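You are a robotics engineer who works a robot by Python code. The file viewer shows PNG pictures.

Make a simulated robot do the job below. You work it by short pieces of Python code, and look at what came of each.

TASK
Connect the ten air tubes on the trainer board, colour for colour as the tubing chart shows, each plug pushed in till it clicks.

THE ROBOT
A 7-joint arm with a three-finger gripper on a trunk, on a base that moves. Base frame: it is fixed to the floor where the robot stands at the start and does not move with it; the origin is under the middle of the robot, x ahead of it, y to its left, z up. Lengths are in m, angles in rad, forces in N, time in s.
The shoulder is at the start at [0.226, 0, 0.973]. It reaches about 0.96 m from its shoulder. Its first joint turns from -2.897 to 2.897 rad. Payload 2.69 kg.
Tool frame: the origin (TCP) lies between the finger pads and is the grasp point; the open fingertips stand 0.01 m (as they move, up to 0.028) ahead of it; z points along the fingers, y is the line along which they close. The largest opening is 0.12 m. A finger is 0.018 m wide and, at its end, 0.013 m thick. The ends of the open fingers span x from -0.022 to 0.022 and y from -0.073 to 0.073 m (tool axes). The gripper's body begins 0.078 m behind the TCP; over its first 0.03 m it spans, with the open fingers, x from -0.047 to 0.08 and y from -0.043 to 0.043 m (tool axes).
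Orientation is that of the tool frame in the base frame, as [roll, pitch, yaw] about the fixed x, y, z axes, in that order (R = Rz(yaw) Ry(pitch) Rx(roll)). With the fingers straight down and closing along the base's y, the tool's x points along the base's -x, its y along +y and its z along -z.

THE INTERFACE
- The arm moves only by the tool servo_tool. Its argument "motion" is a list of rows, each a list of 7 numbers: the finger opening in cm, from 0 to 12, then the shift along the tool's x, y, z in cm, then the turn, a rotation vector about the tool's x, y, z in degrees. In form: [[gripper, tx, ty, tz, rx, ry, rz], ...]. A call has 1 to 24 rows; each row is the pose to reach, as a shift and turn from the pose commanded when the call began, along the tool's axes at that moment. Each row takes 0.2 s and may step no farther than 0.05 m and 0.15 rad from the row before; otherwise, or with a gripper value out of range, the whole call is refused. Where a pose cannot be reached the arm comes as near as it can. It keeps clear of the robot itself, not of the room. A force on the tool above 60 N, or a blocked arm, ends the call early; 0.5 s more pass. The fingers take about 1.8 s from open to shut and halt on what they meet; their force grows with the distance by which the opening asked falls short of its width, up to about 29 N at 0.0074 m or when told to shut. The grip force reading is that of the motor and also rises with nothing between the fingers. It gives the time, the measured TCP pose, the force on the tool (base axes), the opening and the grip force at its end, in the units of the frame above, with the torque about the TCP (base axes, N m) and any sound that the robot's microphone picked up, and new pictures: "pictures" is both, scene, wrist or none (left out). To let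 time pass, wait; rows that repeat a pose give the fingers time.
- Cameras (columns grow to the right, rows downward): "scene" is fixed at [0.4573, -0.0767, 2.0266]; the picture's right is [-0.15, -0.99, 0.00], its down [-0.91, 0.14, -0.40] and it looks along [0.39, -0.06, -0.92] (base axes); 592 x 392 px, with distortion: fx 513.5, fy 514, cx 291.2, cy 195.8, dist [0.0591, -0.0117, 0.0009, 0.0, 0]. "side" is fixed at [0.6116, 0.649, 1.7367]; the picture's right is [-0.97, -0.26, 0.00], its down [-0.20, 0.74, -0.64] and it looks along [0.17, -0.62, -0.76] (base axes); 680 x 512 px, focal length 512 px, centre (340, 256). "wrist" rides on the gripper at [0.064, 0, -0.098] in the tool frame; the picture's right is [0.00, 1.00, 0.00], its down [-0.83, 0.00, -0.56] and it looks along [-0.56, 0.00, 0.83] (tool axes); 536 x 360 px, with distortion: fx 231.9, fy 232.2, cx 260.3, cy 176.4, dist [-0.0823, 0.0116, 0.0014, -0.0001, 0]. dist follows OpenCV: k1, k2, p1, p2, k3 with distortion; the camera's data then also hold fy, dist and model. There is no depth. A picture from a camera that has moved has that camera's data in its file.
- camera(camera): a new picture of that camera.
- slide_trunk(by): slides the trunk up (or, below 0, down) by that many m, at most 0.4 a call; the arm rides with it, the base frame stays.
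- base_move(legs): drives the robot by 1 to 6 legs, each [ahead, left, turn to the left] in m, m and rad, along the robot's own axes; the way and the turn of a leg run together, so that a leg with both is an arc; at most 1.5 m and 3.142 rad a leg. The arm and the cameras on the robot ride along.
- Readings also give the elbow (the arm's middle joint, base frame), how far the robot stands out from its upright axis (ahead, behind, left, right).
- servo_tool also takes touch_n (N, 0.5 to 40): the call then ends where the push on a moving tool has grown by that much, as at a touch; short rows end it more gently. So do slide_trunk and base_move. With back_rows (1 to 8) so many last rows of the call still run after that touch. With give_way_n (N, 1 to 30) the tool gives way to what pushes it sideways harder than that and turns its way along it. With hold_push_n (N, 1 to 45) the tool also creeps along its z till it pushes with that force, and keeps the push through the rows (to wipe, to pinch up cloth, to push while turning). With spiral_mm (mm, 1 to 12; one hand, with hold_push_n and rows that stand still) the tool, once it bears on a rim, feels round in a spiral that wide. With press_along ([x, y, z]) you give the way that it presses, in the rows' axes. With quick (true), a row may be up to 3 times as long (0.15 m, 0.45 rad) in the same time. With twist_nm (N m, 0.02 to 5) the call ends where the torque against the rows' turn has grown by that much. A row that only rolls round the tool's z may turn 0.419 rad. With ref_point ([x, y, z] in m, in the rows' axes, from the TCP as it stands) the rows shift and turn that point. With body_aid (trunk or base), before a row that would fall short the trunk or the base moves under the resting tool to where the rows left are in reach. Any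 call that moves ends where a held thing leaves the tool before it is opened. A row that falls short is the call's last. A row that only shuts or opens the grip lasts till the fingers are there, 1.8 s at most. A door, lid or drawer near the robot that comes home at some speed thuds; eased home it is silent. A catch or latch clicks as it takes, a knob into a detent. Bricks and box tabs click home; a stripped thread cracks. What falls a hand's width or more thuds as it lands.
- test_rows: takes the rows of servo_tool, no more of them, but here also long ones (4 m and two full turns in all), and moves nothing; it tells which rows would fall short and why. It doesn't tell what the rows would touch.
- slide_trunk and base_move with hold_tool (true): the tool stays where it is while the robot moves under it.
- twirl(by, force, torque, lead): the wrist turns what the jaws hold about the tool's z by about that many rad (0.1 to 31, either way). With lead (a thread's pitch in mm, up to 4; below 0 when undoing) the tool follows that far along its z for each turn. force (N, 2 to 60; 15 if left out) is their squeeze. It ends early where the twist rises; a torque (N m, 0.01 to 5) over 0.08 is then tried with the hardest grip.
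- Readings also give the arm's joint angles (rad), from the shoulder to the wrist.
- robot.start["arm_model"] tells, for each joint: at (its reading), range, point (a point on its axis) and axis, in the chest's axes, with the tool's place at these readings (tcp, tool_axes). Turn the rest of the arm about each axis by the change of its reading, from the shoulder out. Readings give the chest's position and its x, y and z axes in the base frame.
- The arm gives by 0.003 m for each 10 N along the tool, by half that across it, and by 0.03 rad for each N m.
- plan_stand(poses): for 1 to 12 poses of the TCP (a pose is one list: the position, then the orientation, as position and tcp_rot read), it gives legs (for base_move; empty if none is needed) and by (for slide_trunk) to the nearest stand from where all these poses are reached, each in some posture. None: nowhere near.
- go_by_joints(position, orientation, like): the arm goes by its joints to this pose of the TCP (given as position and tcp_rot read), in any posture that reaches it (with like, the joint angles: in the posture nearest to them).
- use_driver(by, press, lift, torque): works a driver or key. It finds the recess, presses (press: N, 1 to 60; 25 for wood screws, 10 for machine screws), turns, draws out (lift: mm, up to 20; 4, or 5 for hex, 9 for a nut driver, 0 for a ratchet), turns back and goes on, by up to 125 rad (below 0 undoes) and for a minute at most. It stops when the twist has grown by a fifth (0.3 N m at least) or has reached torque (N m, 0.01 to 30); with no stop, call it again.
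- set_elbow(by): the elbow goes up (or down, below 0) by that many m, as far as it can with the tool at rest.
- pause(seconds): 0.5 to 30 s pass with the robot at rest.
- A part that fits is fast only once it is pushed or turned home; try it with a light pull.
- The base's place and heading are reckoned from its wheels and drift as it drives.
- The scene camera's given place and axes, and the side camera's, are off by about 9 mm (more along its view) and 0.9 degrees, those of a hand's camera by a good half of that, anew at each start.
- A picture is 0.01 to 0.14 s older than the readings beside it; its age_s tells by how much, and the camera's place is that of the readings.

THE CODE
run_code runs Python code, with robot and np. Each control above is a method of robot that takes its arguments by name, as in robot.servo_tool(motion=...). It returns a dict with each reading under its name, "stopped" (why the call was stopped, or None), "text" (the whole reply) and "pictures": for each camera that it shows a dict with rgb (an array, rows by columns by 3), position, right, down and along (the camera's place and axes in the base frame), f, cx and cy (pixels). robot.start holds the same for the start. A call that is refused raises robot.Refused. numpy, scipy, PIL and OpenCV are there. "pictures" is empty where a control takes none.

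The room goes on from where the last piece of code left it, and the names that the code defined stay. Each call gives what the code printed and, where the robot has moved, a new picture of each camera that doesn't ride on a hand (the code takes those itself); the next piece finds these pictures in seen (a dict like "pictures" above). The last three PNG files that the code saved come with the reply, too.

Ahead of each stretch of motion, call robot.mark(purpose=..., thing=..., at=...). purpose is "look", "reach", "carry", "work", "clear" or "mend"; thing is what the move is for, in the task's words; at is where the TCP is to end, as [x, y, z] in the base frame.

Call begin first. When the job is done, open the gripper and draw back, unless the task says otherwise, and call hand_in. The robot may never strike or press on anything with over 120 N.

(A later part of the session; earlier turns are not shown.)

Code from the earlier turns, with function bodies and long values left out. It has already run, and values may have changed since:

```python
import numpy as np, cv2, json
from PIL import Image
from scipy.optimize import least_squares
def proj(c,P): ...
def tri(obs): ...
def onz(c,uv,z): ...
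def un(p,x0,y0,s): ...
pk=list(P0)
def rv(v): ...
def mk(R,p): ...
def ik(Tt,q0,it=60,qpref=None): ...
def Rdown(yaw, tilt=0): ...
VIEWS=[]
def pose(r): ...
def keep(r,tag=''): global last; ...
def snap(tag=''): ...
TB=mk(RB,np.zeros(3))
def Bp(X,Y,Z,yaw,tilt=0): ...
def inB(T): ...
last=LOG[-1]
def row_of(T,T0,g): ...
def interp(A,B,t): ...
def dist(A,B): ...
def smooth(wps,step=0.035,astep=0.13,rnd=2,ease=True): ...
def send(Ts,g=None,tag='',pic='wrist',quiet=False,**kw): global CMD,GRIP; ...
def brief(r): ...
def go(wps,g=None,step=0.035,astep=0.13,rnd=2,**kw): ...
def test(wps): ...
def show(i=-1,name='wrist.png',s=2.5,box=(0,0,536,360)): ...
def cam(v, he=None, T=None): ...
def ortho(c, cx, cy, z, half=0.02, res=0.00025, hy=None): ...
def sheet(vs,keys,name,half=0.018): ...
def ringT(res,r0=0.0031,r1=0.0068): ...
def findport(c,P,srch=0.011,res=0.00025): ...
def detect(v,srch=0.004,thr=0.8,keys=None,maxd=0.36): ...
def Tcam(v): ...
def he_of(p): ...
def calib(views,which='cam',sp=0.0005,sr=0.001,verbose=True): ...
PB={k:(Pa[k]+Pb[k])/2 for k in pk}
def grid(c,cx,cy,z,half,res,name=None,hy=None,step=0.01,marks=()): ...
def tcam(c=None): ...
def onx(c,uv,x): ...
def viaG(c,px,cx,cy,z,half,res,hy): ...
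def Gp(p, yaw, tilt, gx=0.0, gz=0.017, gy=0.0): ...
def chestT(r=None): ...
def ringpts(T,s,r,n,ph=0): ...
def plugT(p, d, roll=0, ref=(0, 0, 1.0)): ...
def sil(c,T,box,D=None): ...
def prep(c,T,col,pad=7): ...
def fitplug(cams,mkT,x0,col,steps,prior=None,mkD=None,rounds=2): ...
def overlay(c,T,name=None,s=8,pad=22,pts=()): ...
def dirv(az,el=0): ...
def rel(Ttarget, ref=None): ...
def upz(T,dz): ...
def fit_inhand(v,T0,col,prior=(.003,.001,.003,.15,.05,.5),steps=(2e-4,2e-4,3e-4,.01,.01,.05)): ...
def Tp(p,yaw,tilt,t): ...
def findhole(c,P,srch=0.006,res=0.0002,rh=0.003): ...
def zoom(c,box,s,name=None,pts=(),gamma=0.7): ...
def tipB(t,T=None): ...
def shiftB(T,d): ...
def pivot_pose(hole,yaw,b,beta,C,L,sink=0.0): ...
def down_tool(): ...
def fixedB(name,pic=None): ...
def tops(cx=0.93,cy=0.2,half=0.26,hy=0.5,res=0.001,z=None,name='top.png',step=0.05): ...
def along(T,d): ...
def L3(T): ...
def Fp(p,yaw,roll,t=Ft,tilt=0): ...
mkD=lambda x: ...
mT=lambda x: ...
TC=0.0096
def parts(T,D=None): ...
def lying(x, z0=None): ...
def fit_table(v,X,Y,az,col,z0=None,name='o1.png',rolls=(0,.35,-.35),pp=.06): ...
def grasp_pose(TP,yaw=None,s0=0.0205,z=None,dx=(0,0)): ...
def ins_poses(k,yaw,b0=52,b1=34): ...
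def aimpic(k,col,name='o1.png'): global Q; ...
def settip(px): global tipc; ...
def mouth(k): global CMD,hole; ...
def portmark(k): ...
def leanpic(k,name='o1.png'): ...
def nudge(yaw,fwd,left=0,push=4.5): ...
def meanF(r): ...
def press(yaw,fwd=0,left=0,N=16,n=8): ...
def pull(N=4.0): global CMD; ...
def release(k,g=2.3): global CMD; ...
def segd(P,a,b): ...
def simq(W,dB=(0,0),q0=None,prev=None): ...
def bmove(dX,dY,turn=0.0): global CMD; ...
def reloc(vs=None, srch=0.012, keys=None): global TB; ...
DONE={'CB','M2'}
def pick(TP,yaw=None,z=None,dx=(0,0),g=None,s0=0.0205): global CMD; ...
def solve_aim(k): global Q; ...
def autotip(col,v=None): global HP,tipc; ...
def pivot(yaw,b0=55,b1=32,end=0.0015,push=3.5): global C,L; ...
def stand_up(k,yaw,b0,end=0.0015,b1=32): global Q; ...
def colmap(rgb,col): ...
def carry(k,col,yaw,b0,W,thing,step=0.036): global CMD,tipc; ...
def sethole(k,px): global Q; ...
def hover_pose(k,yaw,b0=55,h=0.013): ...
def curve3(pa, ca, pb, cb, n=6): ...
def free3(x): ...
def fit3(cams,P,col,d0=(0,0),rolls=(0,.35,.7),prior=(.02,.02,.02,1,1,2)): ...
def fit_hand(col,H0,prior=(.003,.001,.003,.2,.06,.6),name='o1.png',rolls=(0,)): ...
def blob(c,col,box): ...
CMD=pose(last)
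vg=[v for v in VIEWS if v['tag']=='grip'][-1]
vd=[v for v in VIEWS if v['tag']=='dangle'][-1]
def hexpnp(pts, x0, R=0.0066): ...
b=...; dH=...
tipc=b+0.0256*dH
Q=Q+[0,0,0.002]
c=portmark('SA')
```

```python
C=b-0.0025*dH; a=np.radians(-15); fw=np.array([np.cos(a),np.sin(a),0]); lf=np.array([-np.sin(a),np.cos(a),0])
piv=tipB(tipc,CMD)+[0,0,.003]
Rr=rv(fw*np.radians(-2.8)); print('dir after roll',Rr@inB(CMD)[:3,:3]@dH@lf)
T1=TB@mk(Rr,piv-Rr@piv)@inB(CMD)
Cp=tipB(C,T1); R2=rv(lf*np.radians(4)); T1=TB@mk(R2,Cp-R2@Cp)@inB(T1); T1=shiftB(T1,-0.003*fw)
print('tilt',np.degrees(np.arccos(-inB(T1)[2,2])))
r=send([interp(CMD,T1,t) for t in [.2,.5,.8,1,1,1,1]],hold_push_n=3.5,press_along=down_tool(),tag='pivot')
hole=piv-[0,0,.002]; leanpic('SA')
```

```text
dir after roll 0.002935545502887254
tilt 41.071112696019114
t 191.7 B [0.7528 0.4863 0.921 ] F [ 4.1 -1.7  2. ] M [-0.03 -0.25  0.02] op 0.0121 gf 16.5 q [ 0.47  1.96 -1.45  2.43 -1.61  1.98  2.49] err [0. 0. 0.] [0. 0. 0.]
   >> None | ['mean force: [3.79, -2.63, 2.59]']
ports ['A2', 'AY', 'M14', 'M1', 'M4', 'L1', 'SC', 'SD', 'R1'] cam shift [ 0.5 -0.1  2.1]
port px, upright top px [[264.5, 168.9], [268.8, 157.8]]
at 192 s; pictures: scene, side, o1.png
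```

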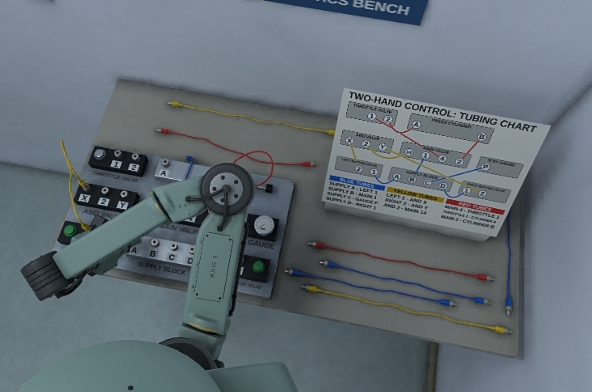

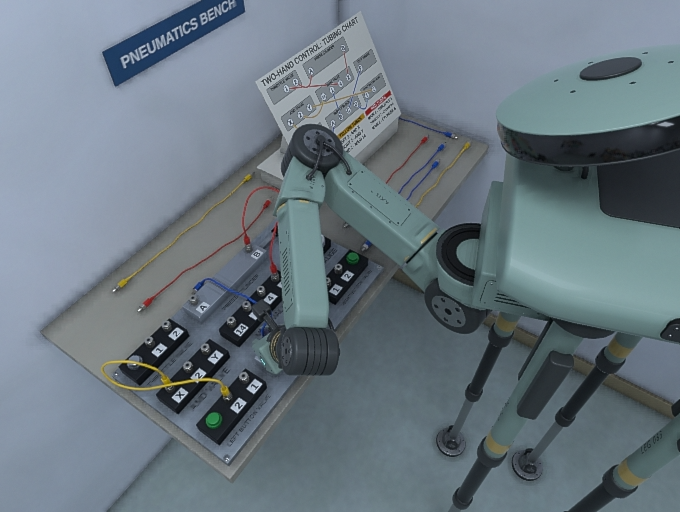

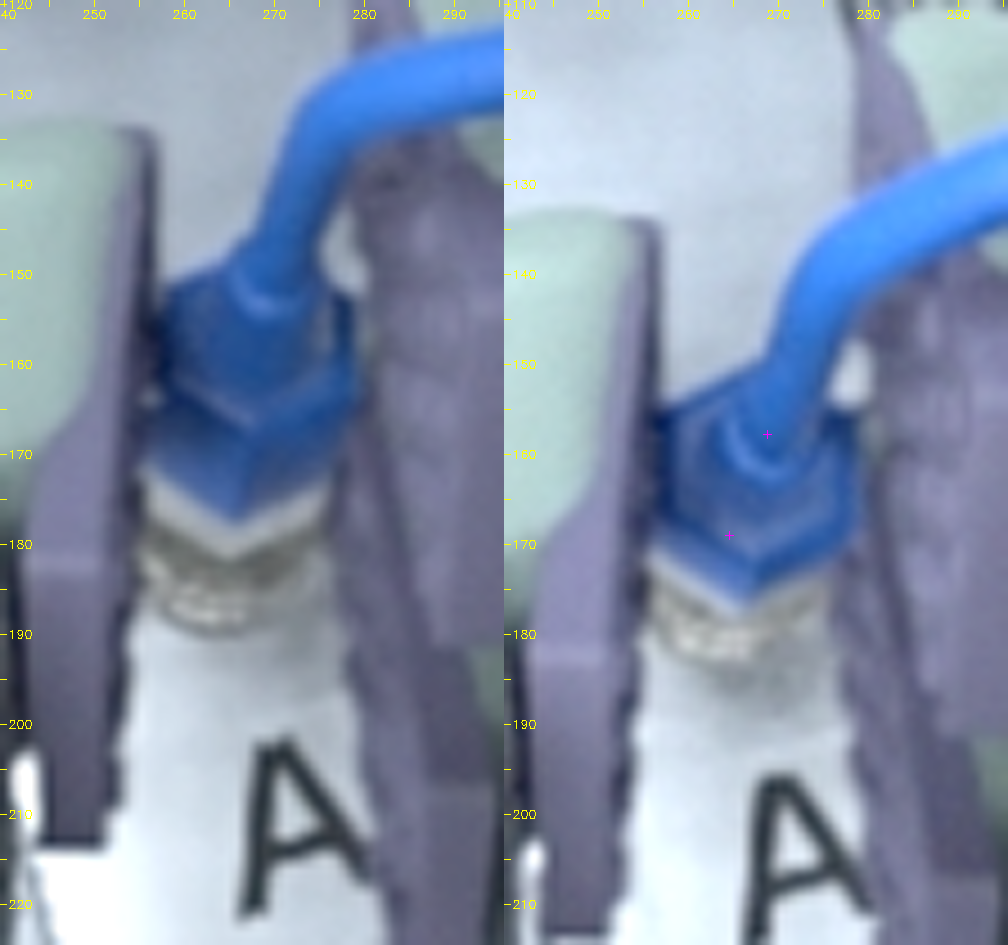

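```python
ok=press(-15,0.0026,-0.0007)
if ok: ok=pull()
tops(0.98,0.45,0.10,0.10,0.0003,step=0.02,z=0.85)
```

```text
t 197.9 B [0.754  0.4871 0.9132] F [1.2 1.3 8.6] M [-0.02 -0.07  0.02] op 0.0121 gf 28.2 q [ 0.46  1.95 -1.47  2.43 -1.62  1.97  2.5 ] err [ 0.  0. -0.] [-0.  0.  0.]
   >> None | ['mean force: [0.87, 1.42, 8.98]', 'heard: snap']
sank mm 7.8 C over port 13.1
pull F [-0.4  2.2 -3.6] rise mm -0.1 []
at 199 s; pictures: scene, side, top.png
```

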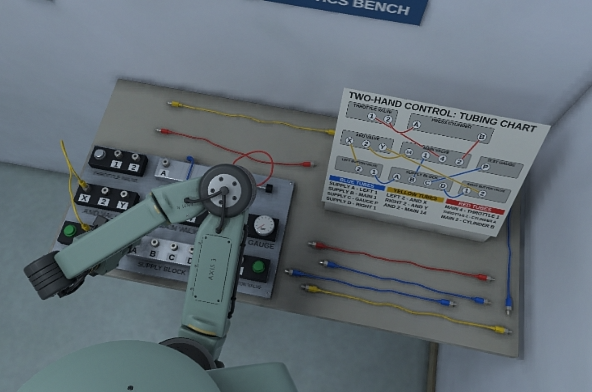

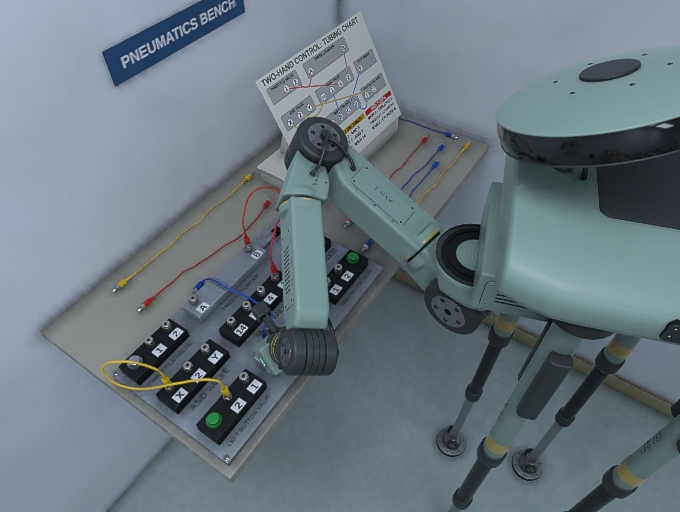

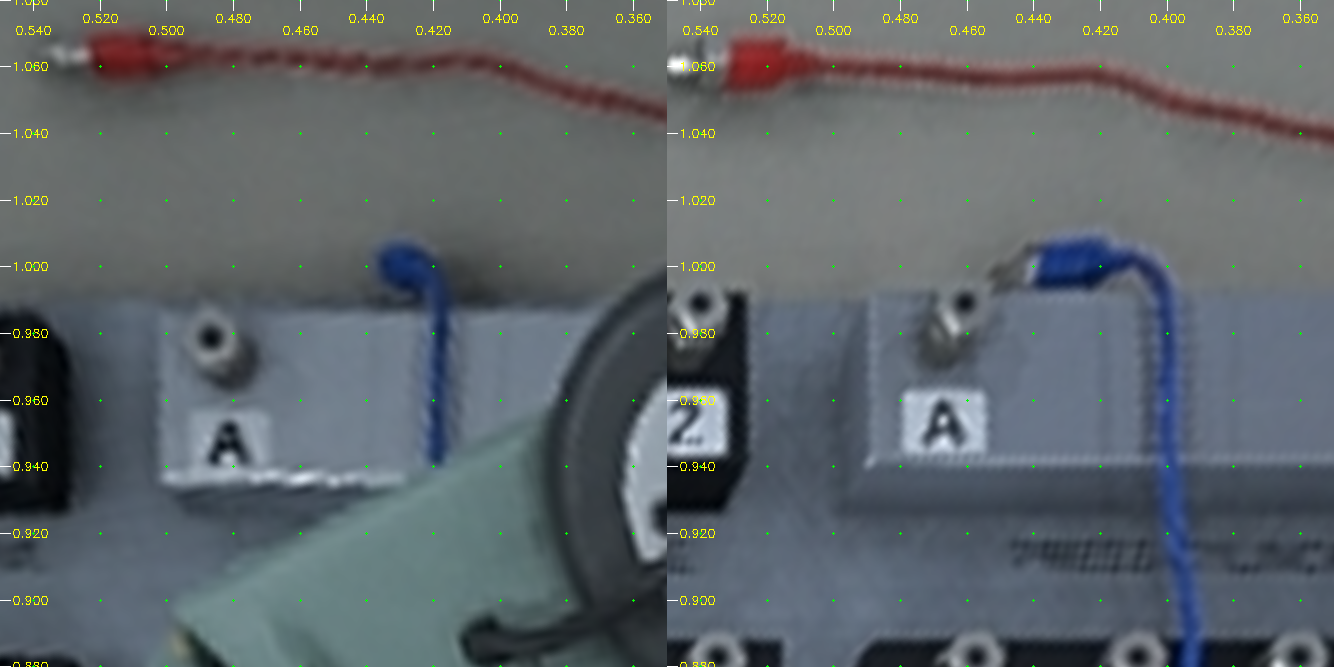

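```python
DONE.add('SA')
release('SA')
robot.mark(purpose='reach',thing='free end of the blue tube',at=L3(Bp(1.003,.43,.865,-90)))
W=[along(CMD,[-0.012,0,-.04]),Bp(.79,.50,1.02,-30,22),Bp(.97,.47,1.0,-70,5)]
r=go(W,g=2.0,tag='b_far'); vA=VIEWS[-1]; show(name='w1.png',s=2)
r=go([Bp(1.008,.435,.915,-88)],step=0.028,tag='b_near'); vB=VIEWS[-1]; show(name='w2.png',s=2.5)
```

```text
t 202.6 B [0.9712 0.4705 1.0006] F [-0.3 -0.  -0.4] M [ 0.03 -0.01  0.  ] op 0.0202 gf 0.1 q [ 0.67  1.91 -1.38  1.47 -1.3   1.85  2.41] err [ 0.  -1.3 -0.6] [-0.19  0.04 -0.2 ]
t 204.0 B [1.0087 0.4355 0.914 ] F [0.4 0.4 0.5] M [-0.03 -0.   -0.01] op 0.0202 gf 0.1 q [ 0.78  1.79 -1.47  1.5  -1.36  1.69  2.62] err [-0.5 -0.7  1. ] [ 0.09  0.06 -0.15]
at 204 s; pictures: scene, side, w1.png, w2.png
```

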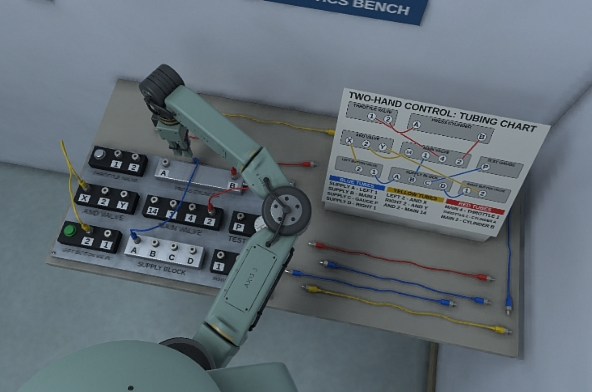

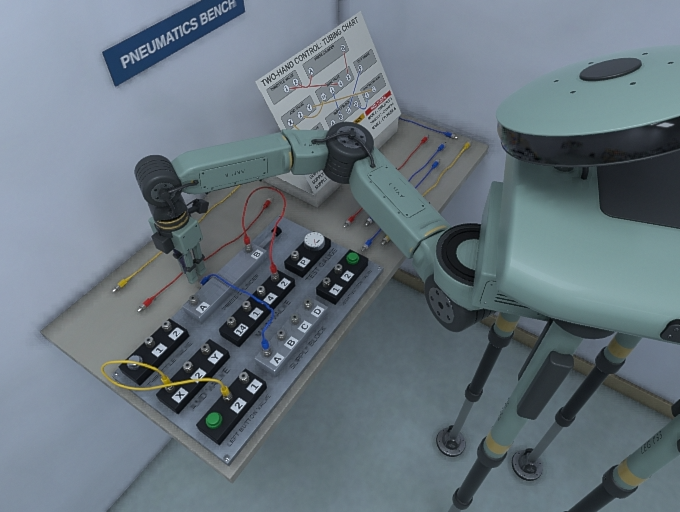

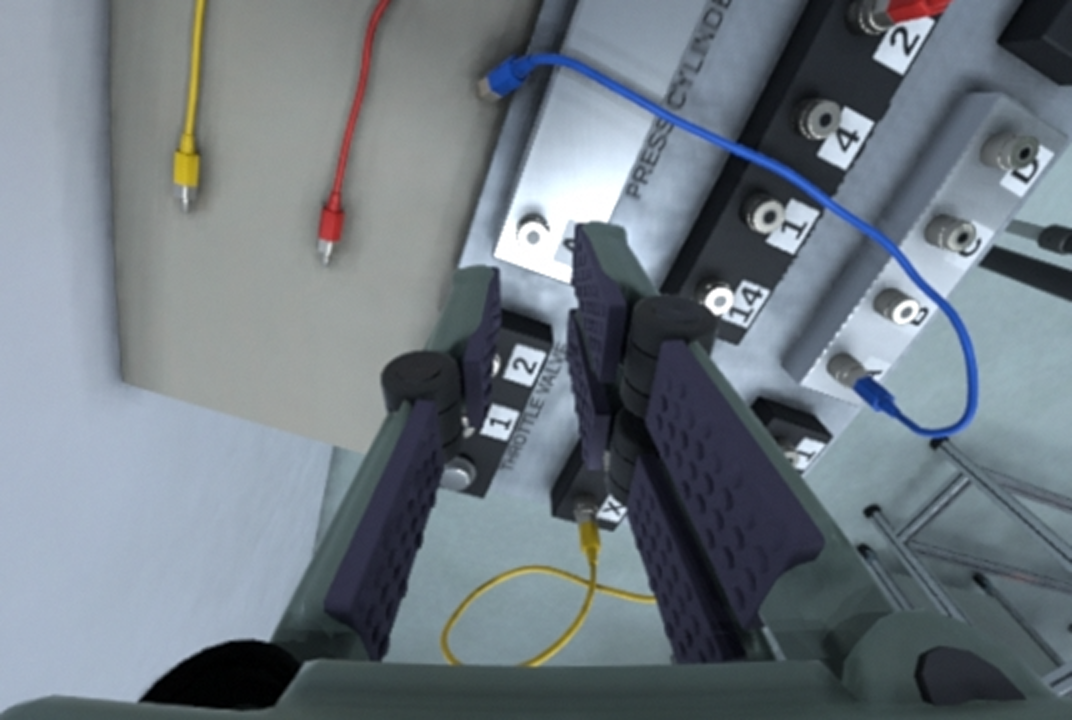

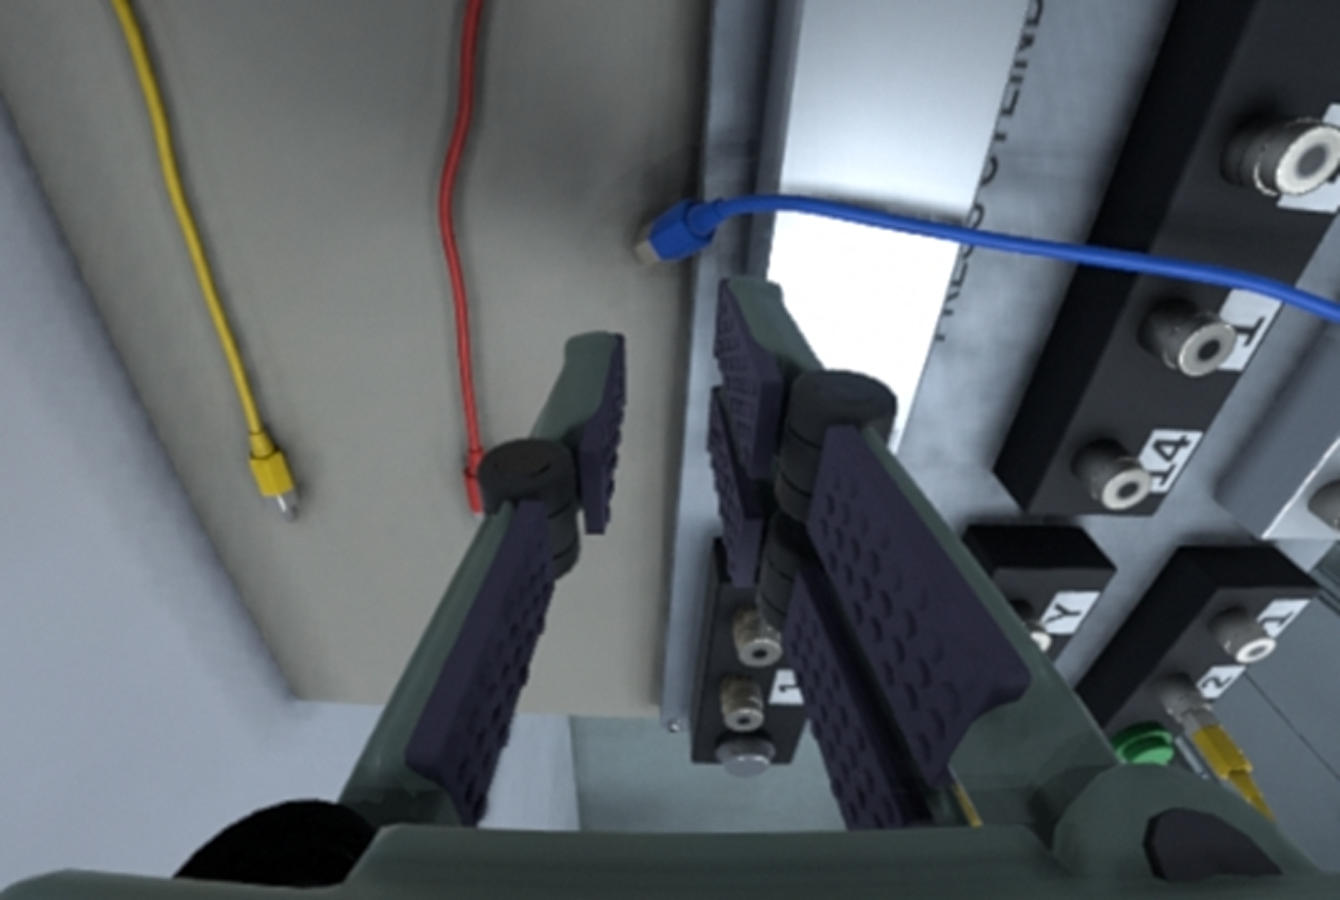

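```python
def camfix(v):
    VIEWS.append(v); c=None
    try:
        global DONE
        c0=cam(v); o=detect(v,0.007,0.85,keys=[k for k in pk if k not in DONE]); ks=list(o); c=c0
        if len(ks)>=2:
            def rs(x):
                c2=dict(c0); c2['position']=c0['position']+x
                return np.r_[((proj(c2,np.array([PB[a] for a in ks]))-np.array([o[a][0] for a in ks]))/0.5).ravel(),x/np.array([.003,.003,.001])]
            x=least_squares(rs,np.zeros(3),loss='soft_l1').x; c=dict(c0); c['position']=c0['position']+x; print(ks,np.round(x*1000,1))
    finally: VIEWS.pop()
    return c
cA,cB=camfix(vA),camfix(vB)
P3,e=tri([(cA,un((508,76),0,0,2)),(cB,un((681,232),0,0,2.5))]); print(P3,e)
def free3(x):
    d=dirv(x[3],-x[4]); return plugT(np.array(x[:3])+0.016*d,d,x[5])
def fit3(cams,P,col,az,pitch,rolls=(0,.35,.7),prior=(.02,.02,.02,1,1,2)):
    x,e=min([fitplug(cams,free3,[*P,np.radians(az),np.radians(pitch),r0],col,[3e-4,3e-4,4e-4,.02,.02,.06],prior=prior) for r0 in rolls],key=lambda b:b[1]); T=free3(x)
    print('body',x[:3],'az,pitch,roll',np.round(np.degrees(x[3:]),1),'tip centre',T[:3,3]+TC*T[:3,2],'e',round(e,3)); return T,x
TP,x=fit3([cA,cB],P3,'b',25,40); overlay(cB,TP,'o1.png'); overlay(cA,TP,'o2.png',s=10,pad=14)
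print('cyl corner back-left',tri([(cA,un((495,256),0,0,2)),(fixedB('side'),(184,306))]))
for z in (0.865,0.868): print(onz(cB,un((797,60),0,0,2.5),z),onz(cB,un((775,250),0,0,2.5),z),onz(cA,un((495,256),0,0,2),z),onz(cA,un((560,55),0,0,2),z))
print('plate edge',onz(cB,un((712,60),0,0,2.5),.837),onz(cB,un((675,600),0,0,2.5),.837))
```

```text
['CA', 'M14', 'M1', 'M4', 'SB', 'SC', 'SD'] [-3.7 -0.  -0.8]
['T2', 'M1'] [-4.9 -2.2  1.8]
[1.0003 0.4131 0.8462] [np.float64(0.00044174892974474636), np.float64(0.0004417489297447187)]
body [1.     0.4124 0.848 ] az,pitch,roll [41.  39.7 11.2] tip centre [1.0148 0.4253 0.8316] e 0.054
cyl corner back-left (array([0.9766, 0.4938, 0.8671]), [np.float64(0.00120318360981184), np.float64(0.0012031836098119393)])
[0.9785 0.3697 0.865 ] [0.9774 0.4122 0.865 ] [0.9772 0.4954 0.865 ] [0.9803 0.3977 0.865 ]
[0.9791 0.3698 0.868 ] [0.9781 0.4114 0.868 ] [0.9774 0.4945 0.868 ] [0.9804 0.3981 0.868 ]
plate edge [0.9949 0.3703 0.837 ] [0.9921 0.5754 0.837 ]
at 204 s; pictures: o1.png, o2.png
```

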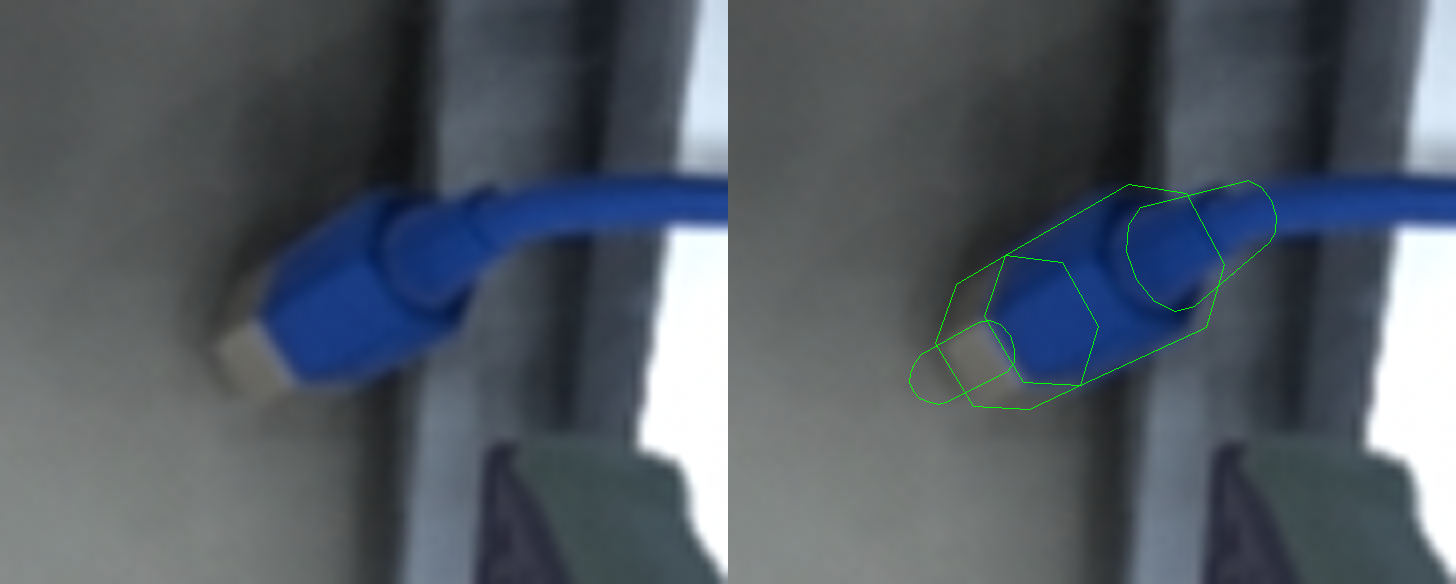

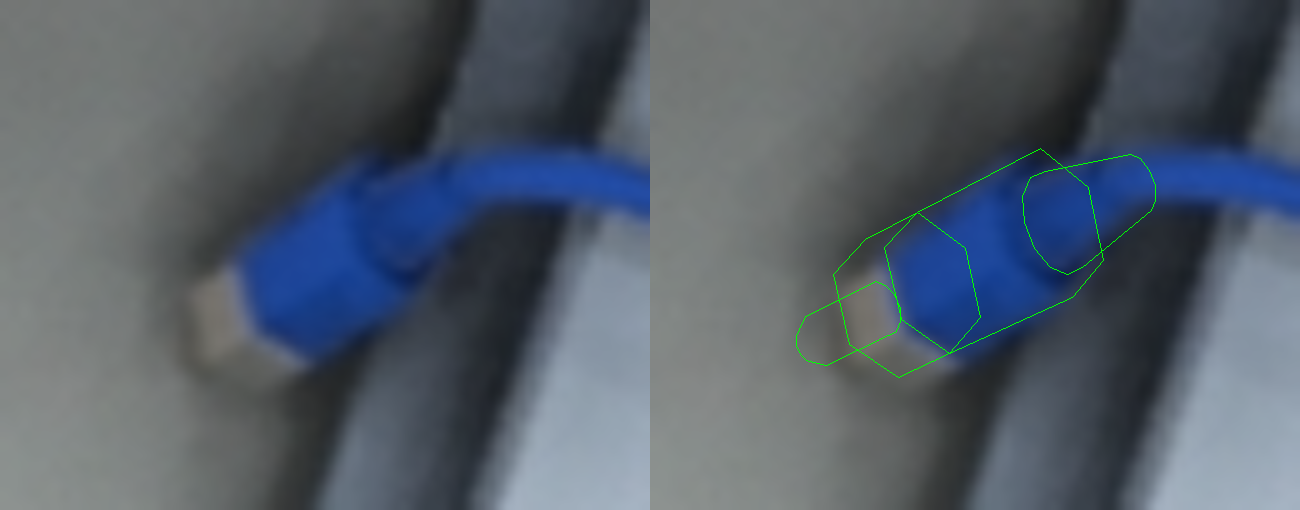

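```python
v=snap('look'); show(name='w1.png',s=2.5)
sd=robot.camera(camera='side')['pictures']['side']; sc=robot.camera(camera='scene')['pictures']['scene']
Image.fromarray(sd['rgb']).resize((1360,1024),Image.BICUBIC).save('side.png')
tops(0.95,0.42,0.2,0.3,res=0.0006,z=0.86,step=0.05)
print(inB(CMD)[:3,3],last['joint angles'])
```

```text
[1.008 0.435 0.915] [0.78, 1.789, -1.468, 1.503, -1.361, 1.686, 2.621]
at 204 s; pictures: w1.png, side.png, top.png
```

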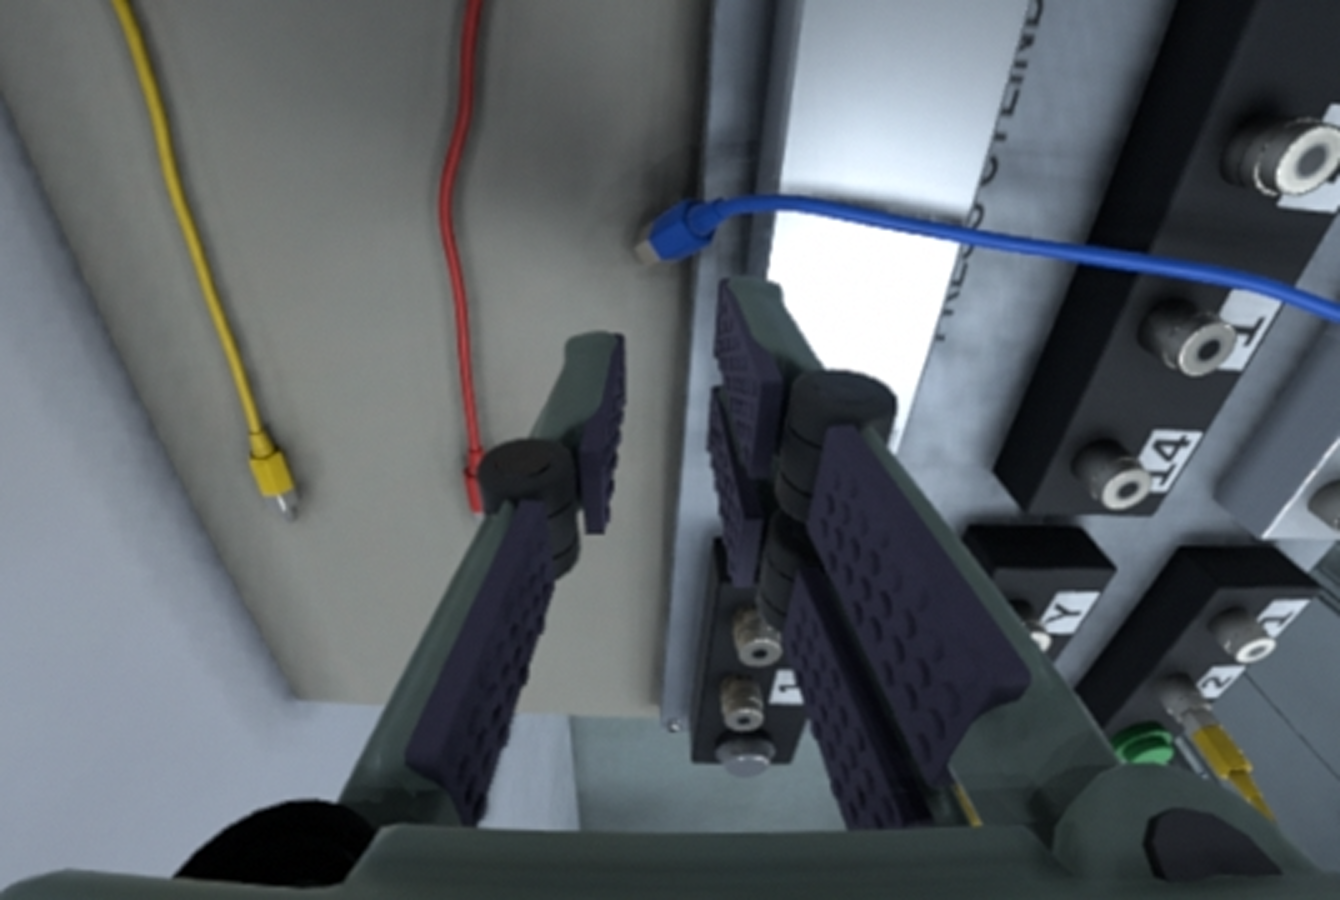

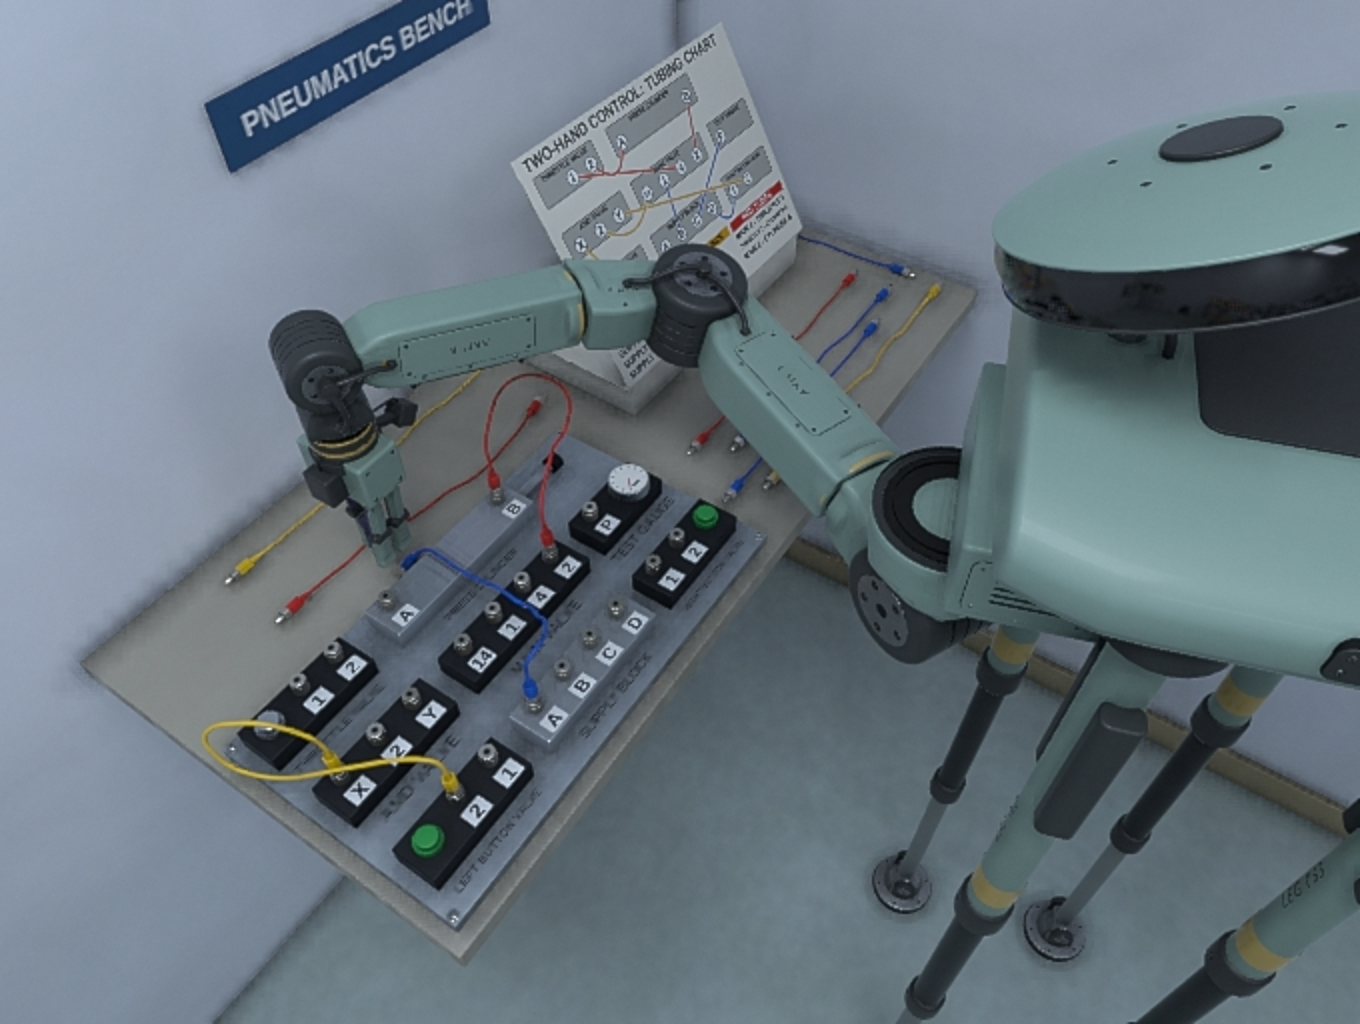

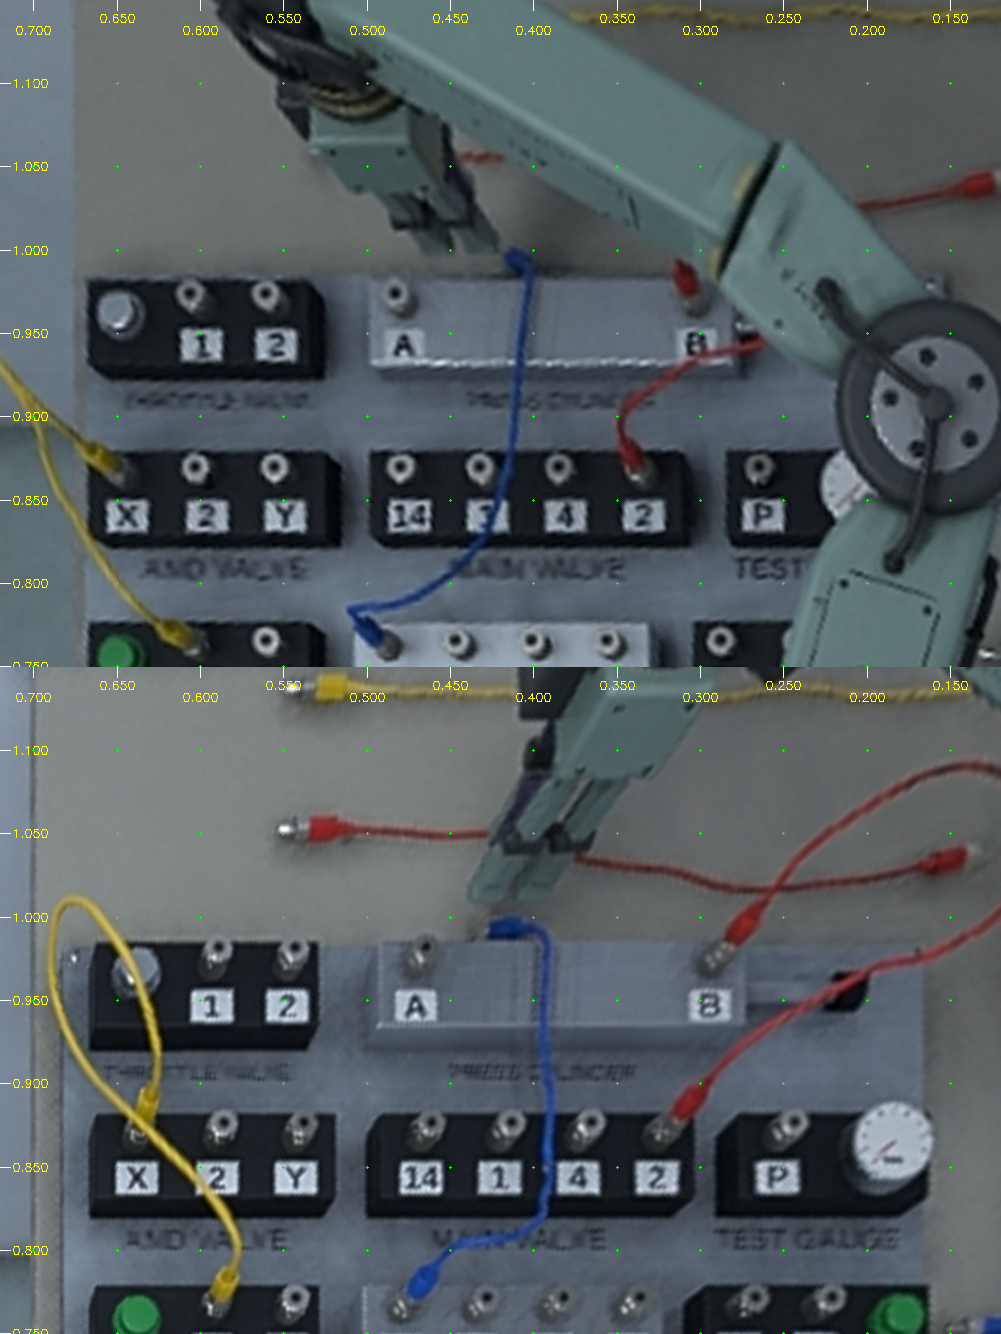

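```python
Th=Bp(1.008,0.417,0.898,35)
W=[Bp(1.012,0.425,0.92,-25),Th]
simq(W); test(W)
robot.mark(purpose='reach',thing='blue tube, free plug',at=L3(Bp(1.008,0.417,0.865,35)))
go(W,g=2.1,astep=0.145,tag='hover'); show(name='w1.png',s=2.5)
cC=camfix(VIEWS[-1])
zoom(VIEWS[-1]['c'],(215,90,315,210),8,'o1.png',pts=proj(cam(VIEWS[-1]),[[1.005,0.415,0.846]]))
```

```text
[ 0.8   1.84 -1.51  1.5  -1.31  1.65  1.49] 0.0 elbow [0.81 0.13 1.12] wrist [1.01 0.42 1.16] chart gap 0.172
[ 0.83  1.81 -1.53  1.55 -1.33  1.62  0.45] 0.0 elbow [0.8  0.12 1.11] wrist [1.01 0.42 1.13] chart gap 0.166
every row is in reach
t 207.6 B [1.0103 0.4173 0.8995] F [-0.   0.1 -0.3] M [ 0.02  0.02 -0.02] op 0.0213 gf 0.0 q [ 0.81  1.68 -1.39  1.54 -1.47  1.75  0.47] err [ 2.1  1.1 -1.5] [-0.21  0.06 -0.11]
at 208 s; pictures: scene, side, w1.png, o1.png
```

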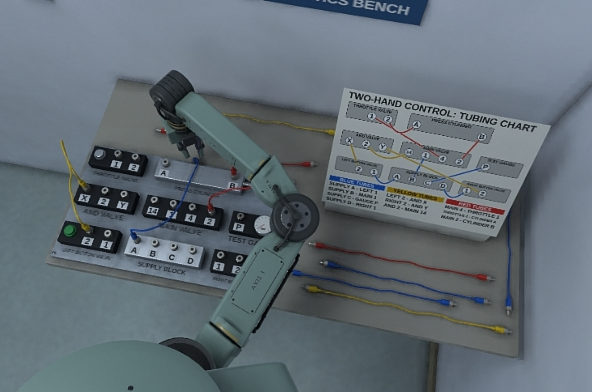

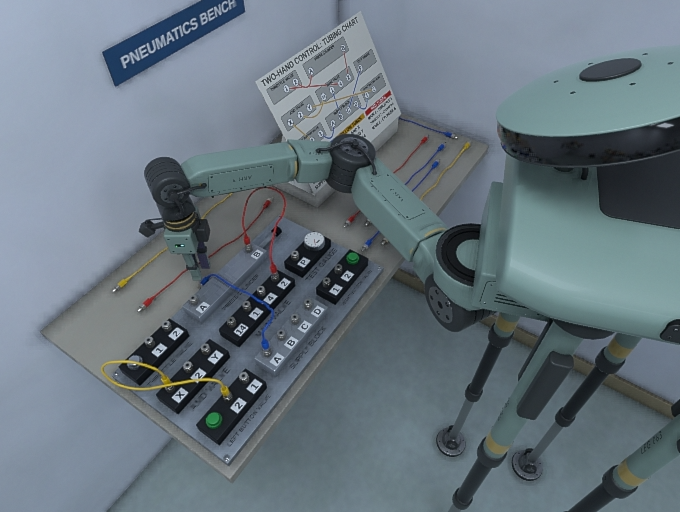

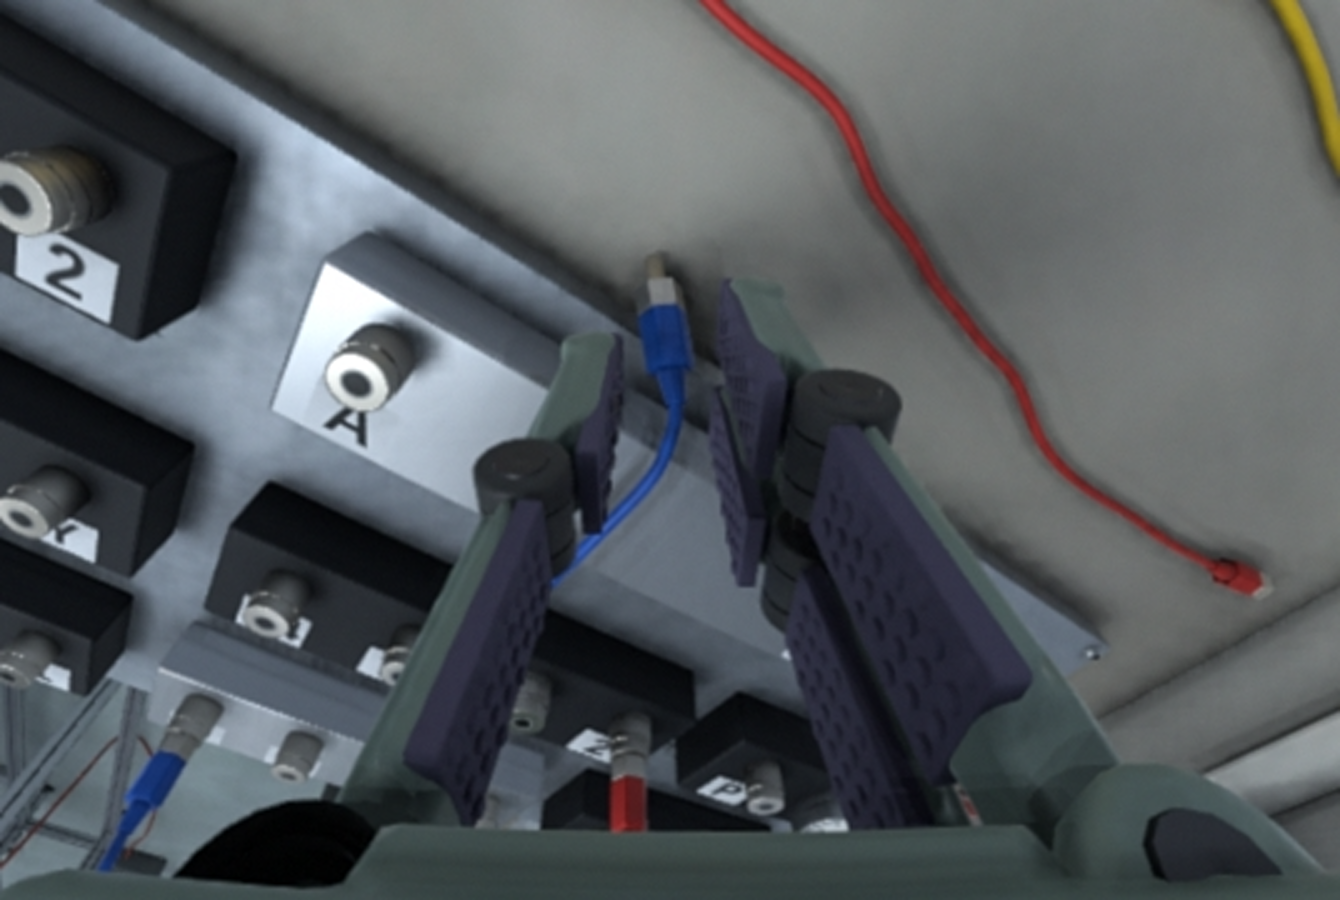

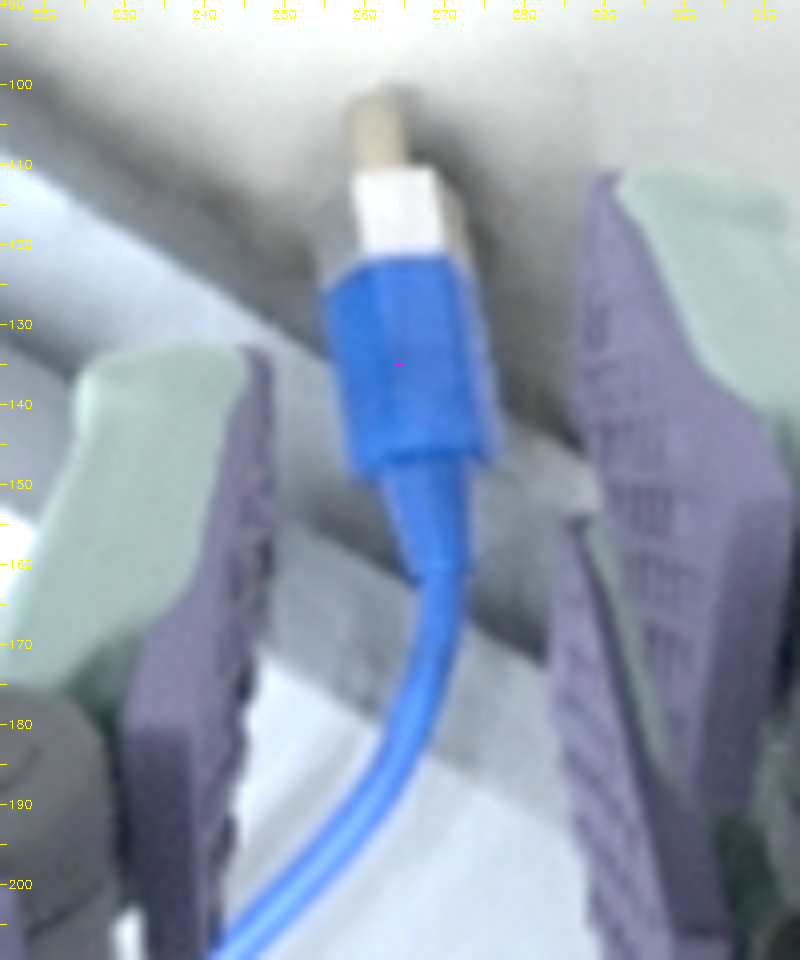

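```python
vC=VIEWS[-1]; cC=cam(vC)
# camera shift from the ports CA and T2 as seen
for k in ['CA','T2','M14','AY']: print(k,np.round(proj(cC,[PB[k]])[0],1))
zoom(vC['c'],(0,50,180,270),5,'o2.png',pts=proj(cC,[PB[k] for k in ['CA','T2','M14','AY']]))
TP,x=fit3([cC],[1.005,0.415,0.846],'b',43,45); overlay(cC,TP,'o1.png')
TP2,x2=fit3([cC,cam(vB)],[1.005,0.415,0.846],'b',43,45); overlay(cam(vB),TP2,'o3.png')
```

```text
CA [140.1 159.5]
T2 [ 4.3 86.6]
M14 [104. 253.]
AY [  6.6 211.6]
body [1.0079 0.4163 0.8562] az,pitch,roll [46.  42.4  5.9] tip centre [1.0211 0.4299 0.8389] e 0.013
body [1.0055 0.4142 0.8489] az,pitch,roll [45.1 47.  10.7] tip centre [1.0178 0.4266 0.8302] e 0.031
at 208 s; pictures: o2.png, o1.png, o3.png
```

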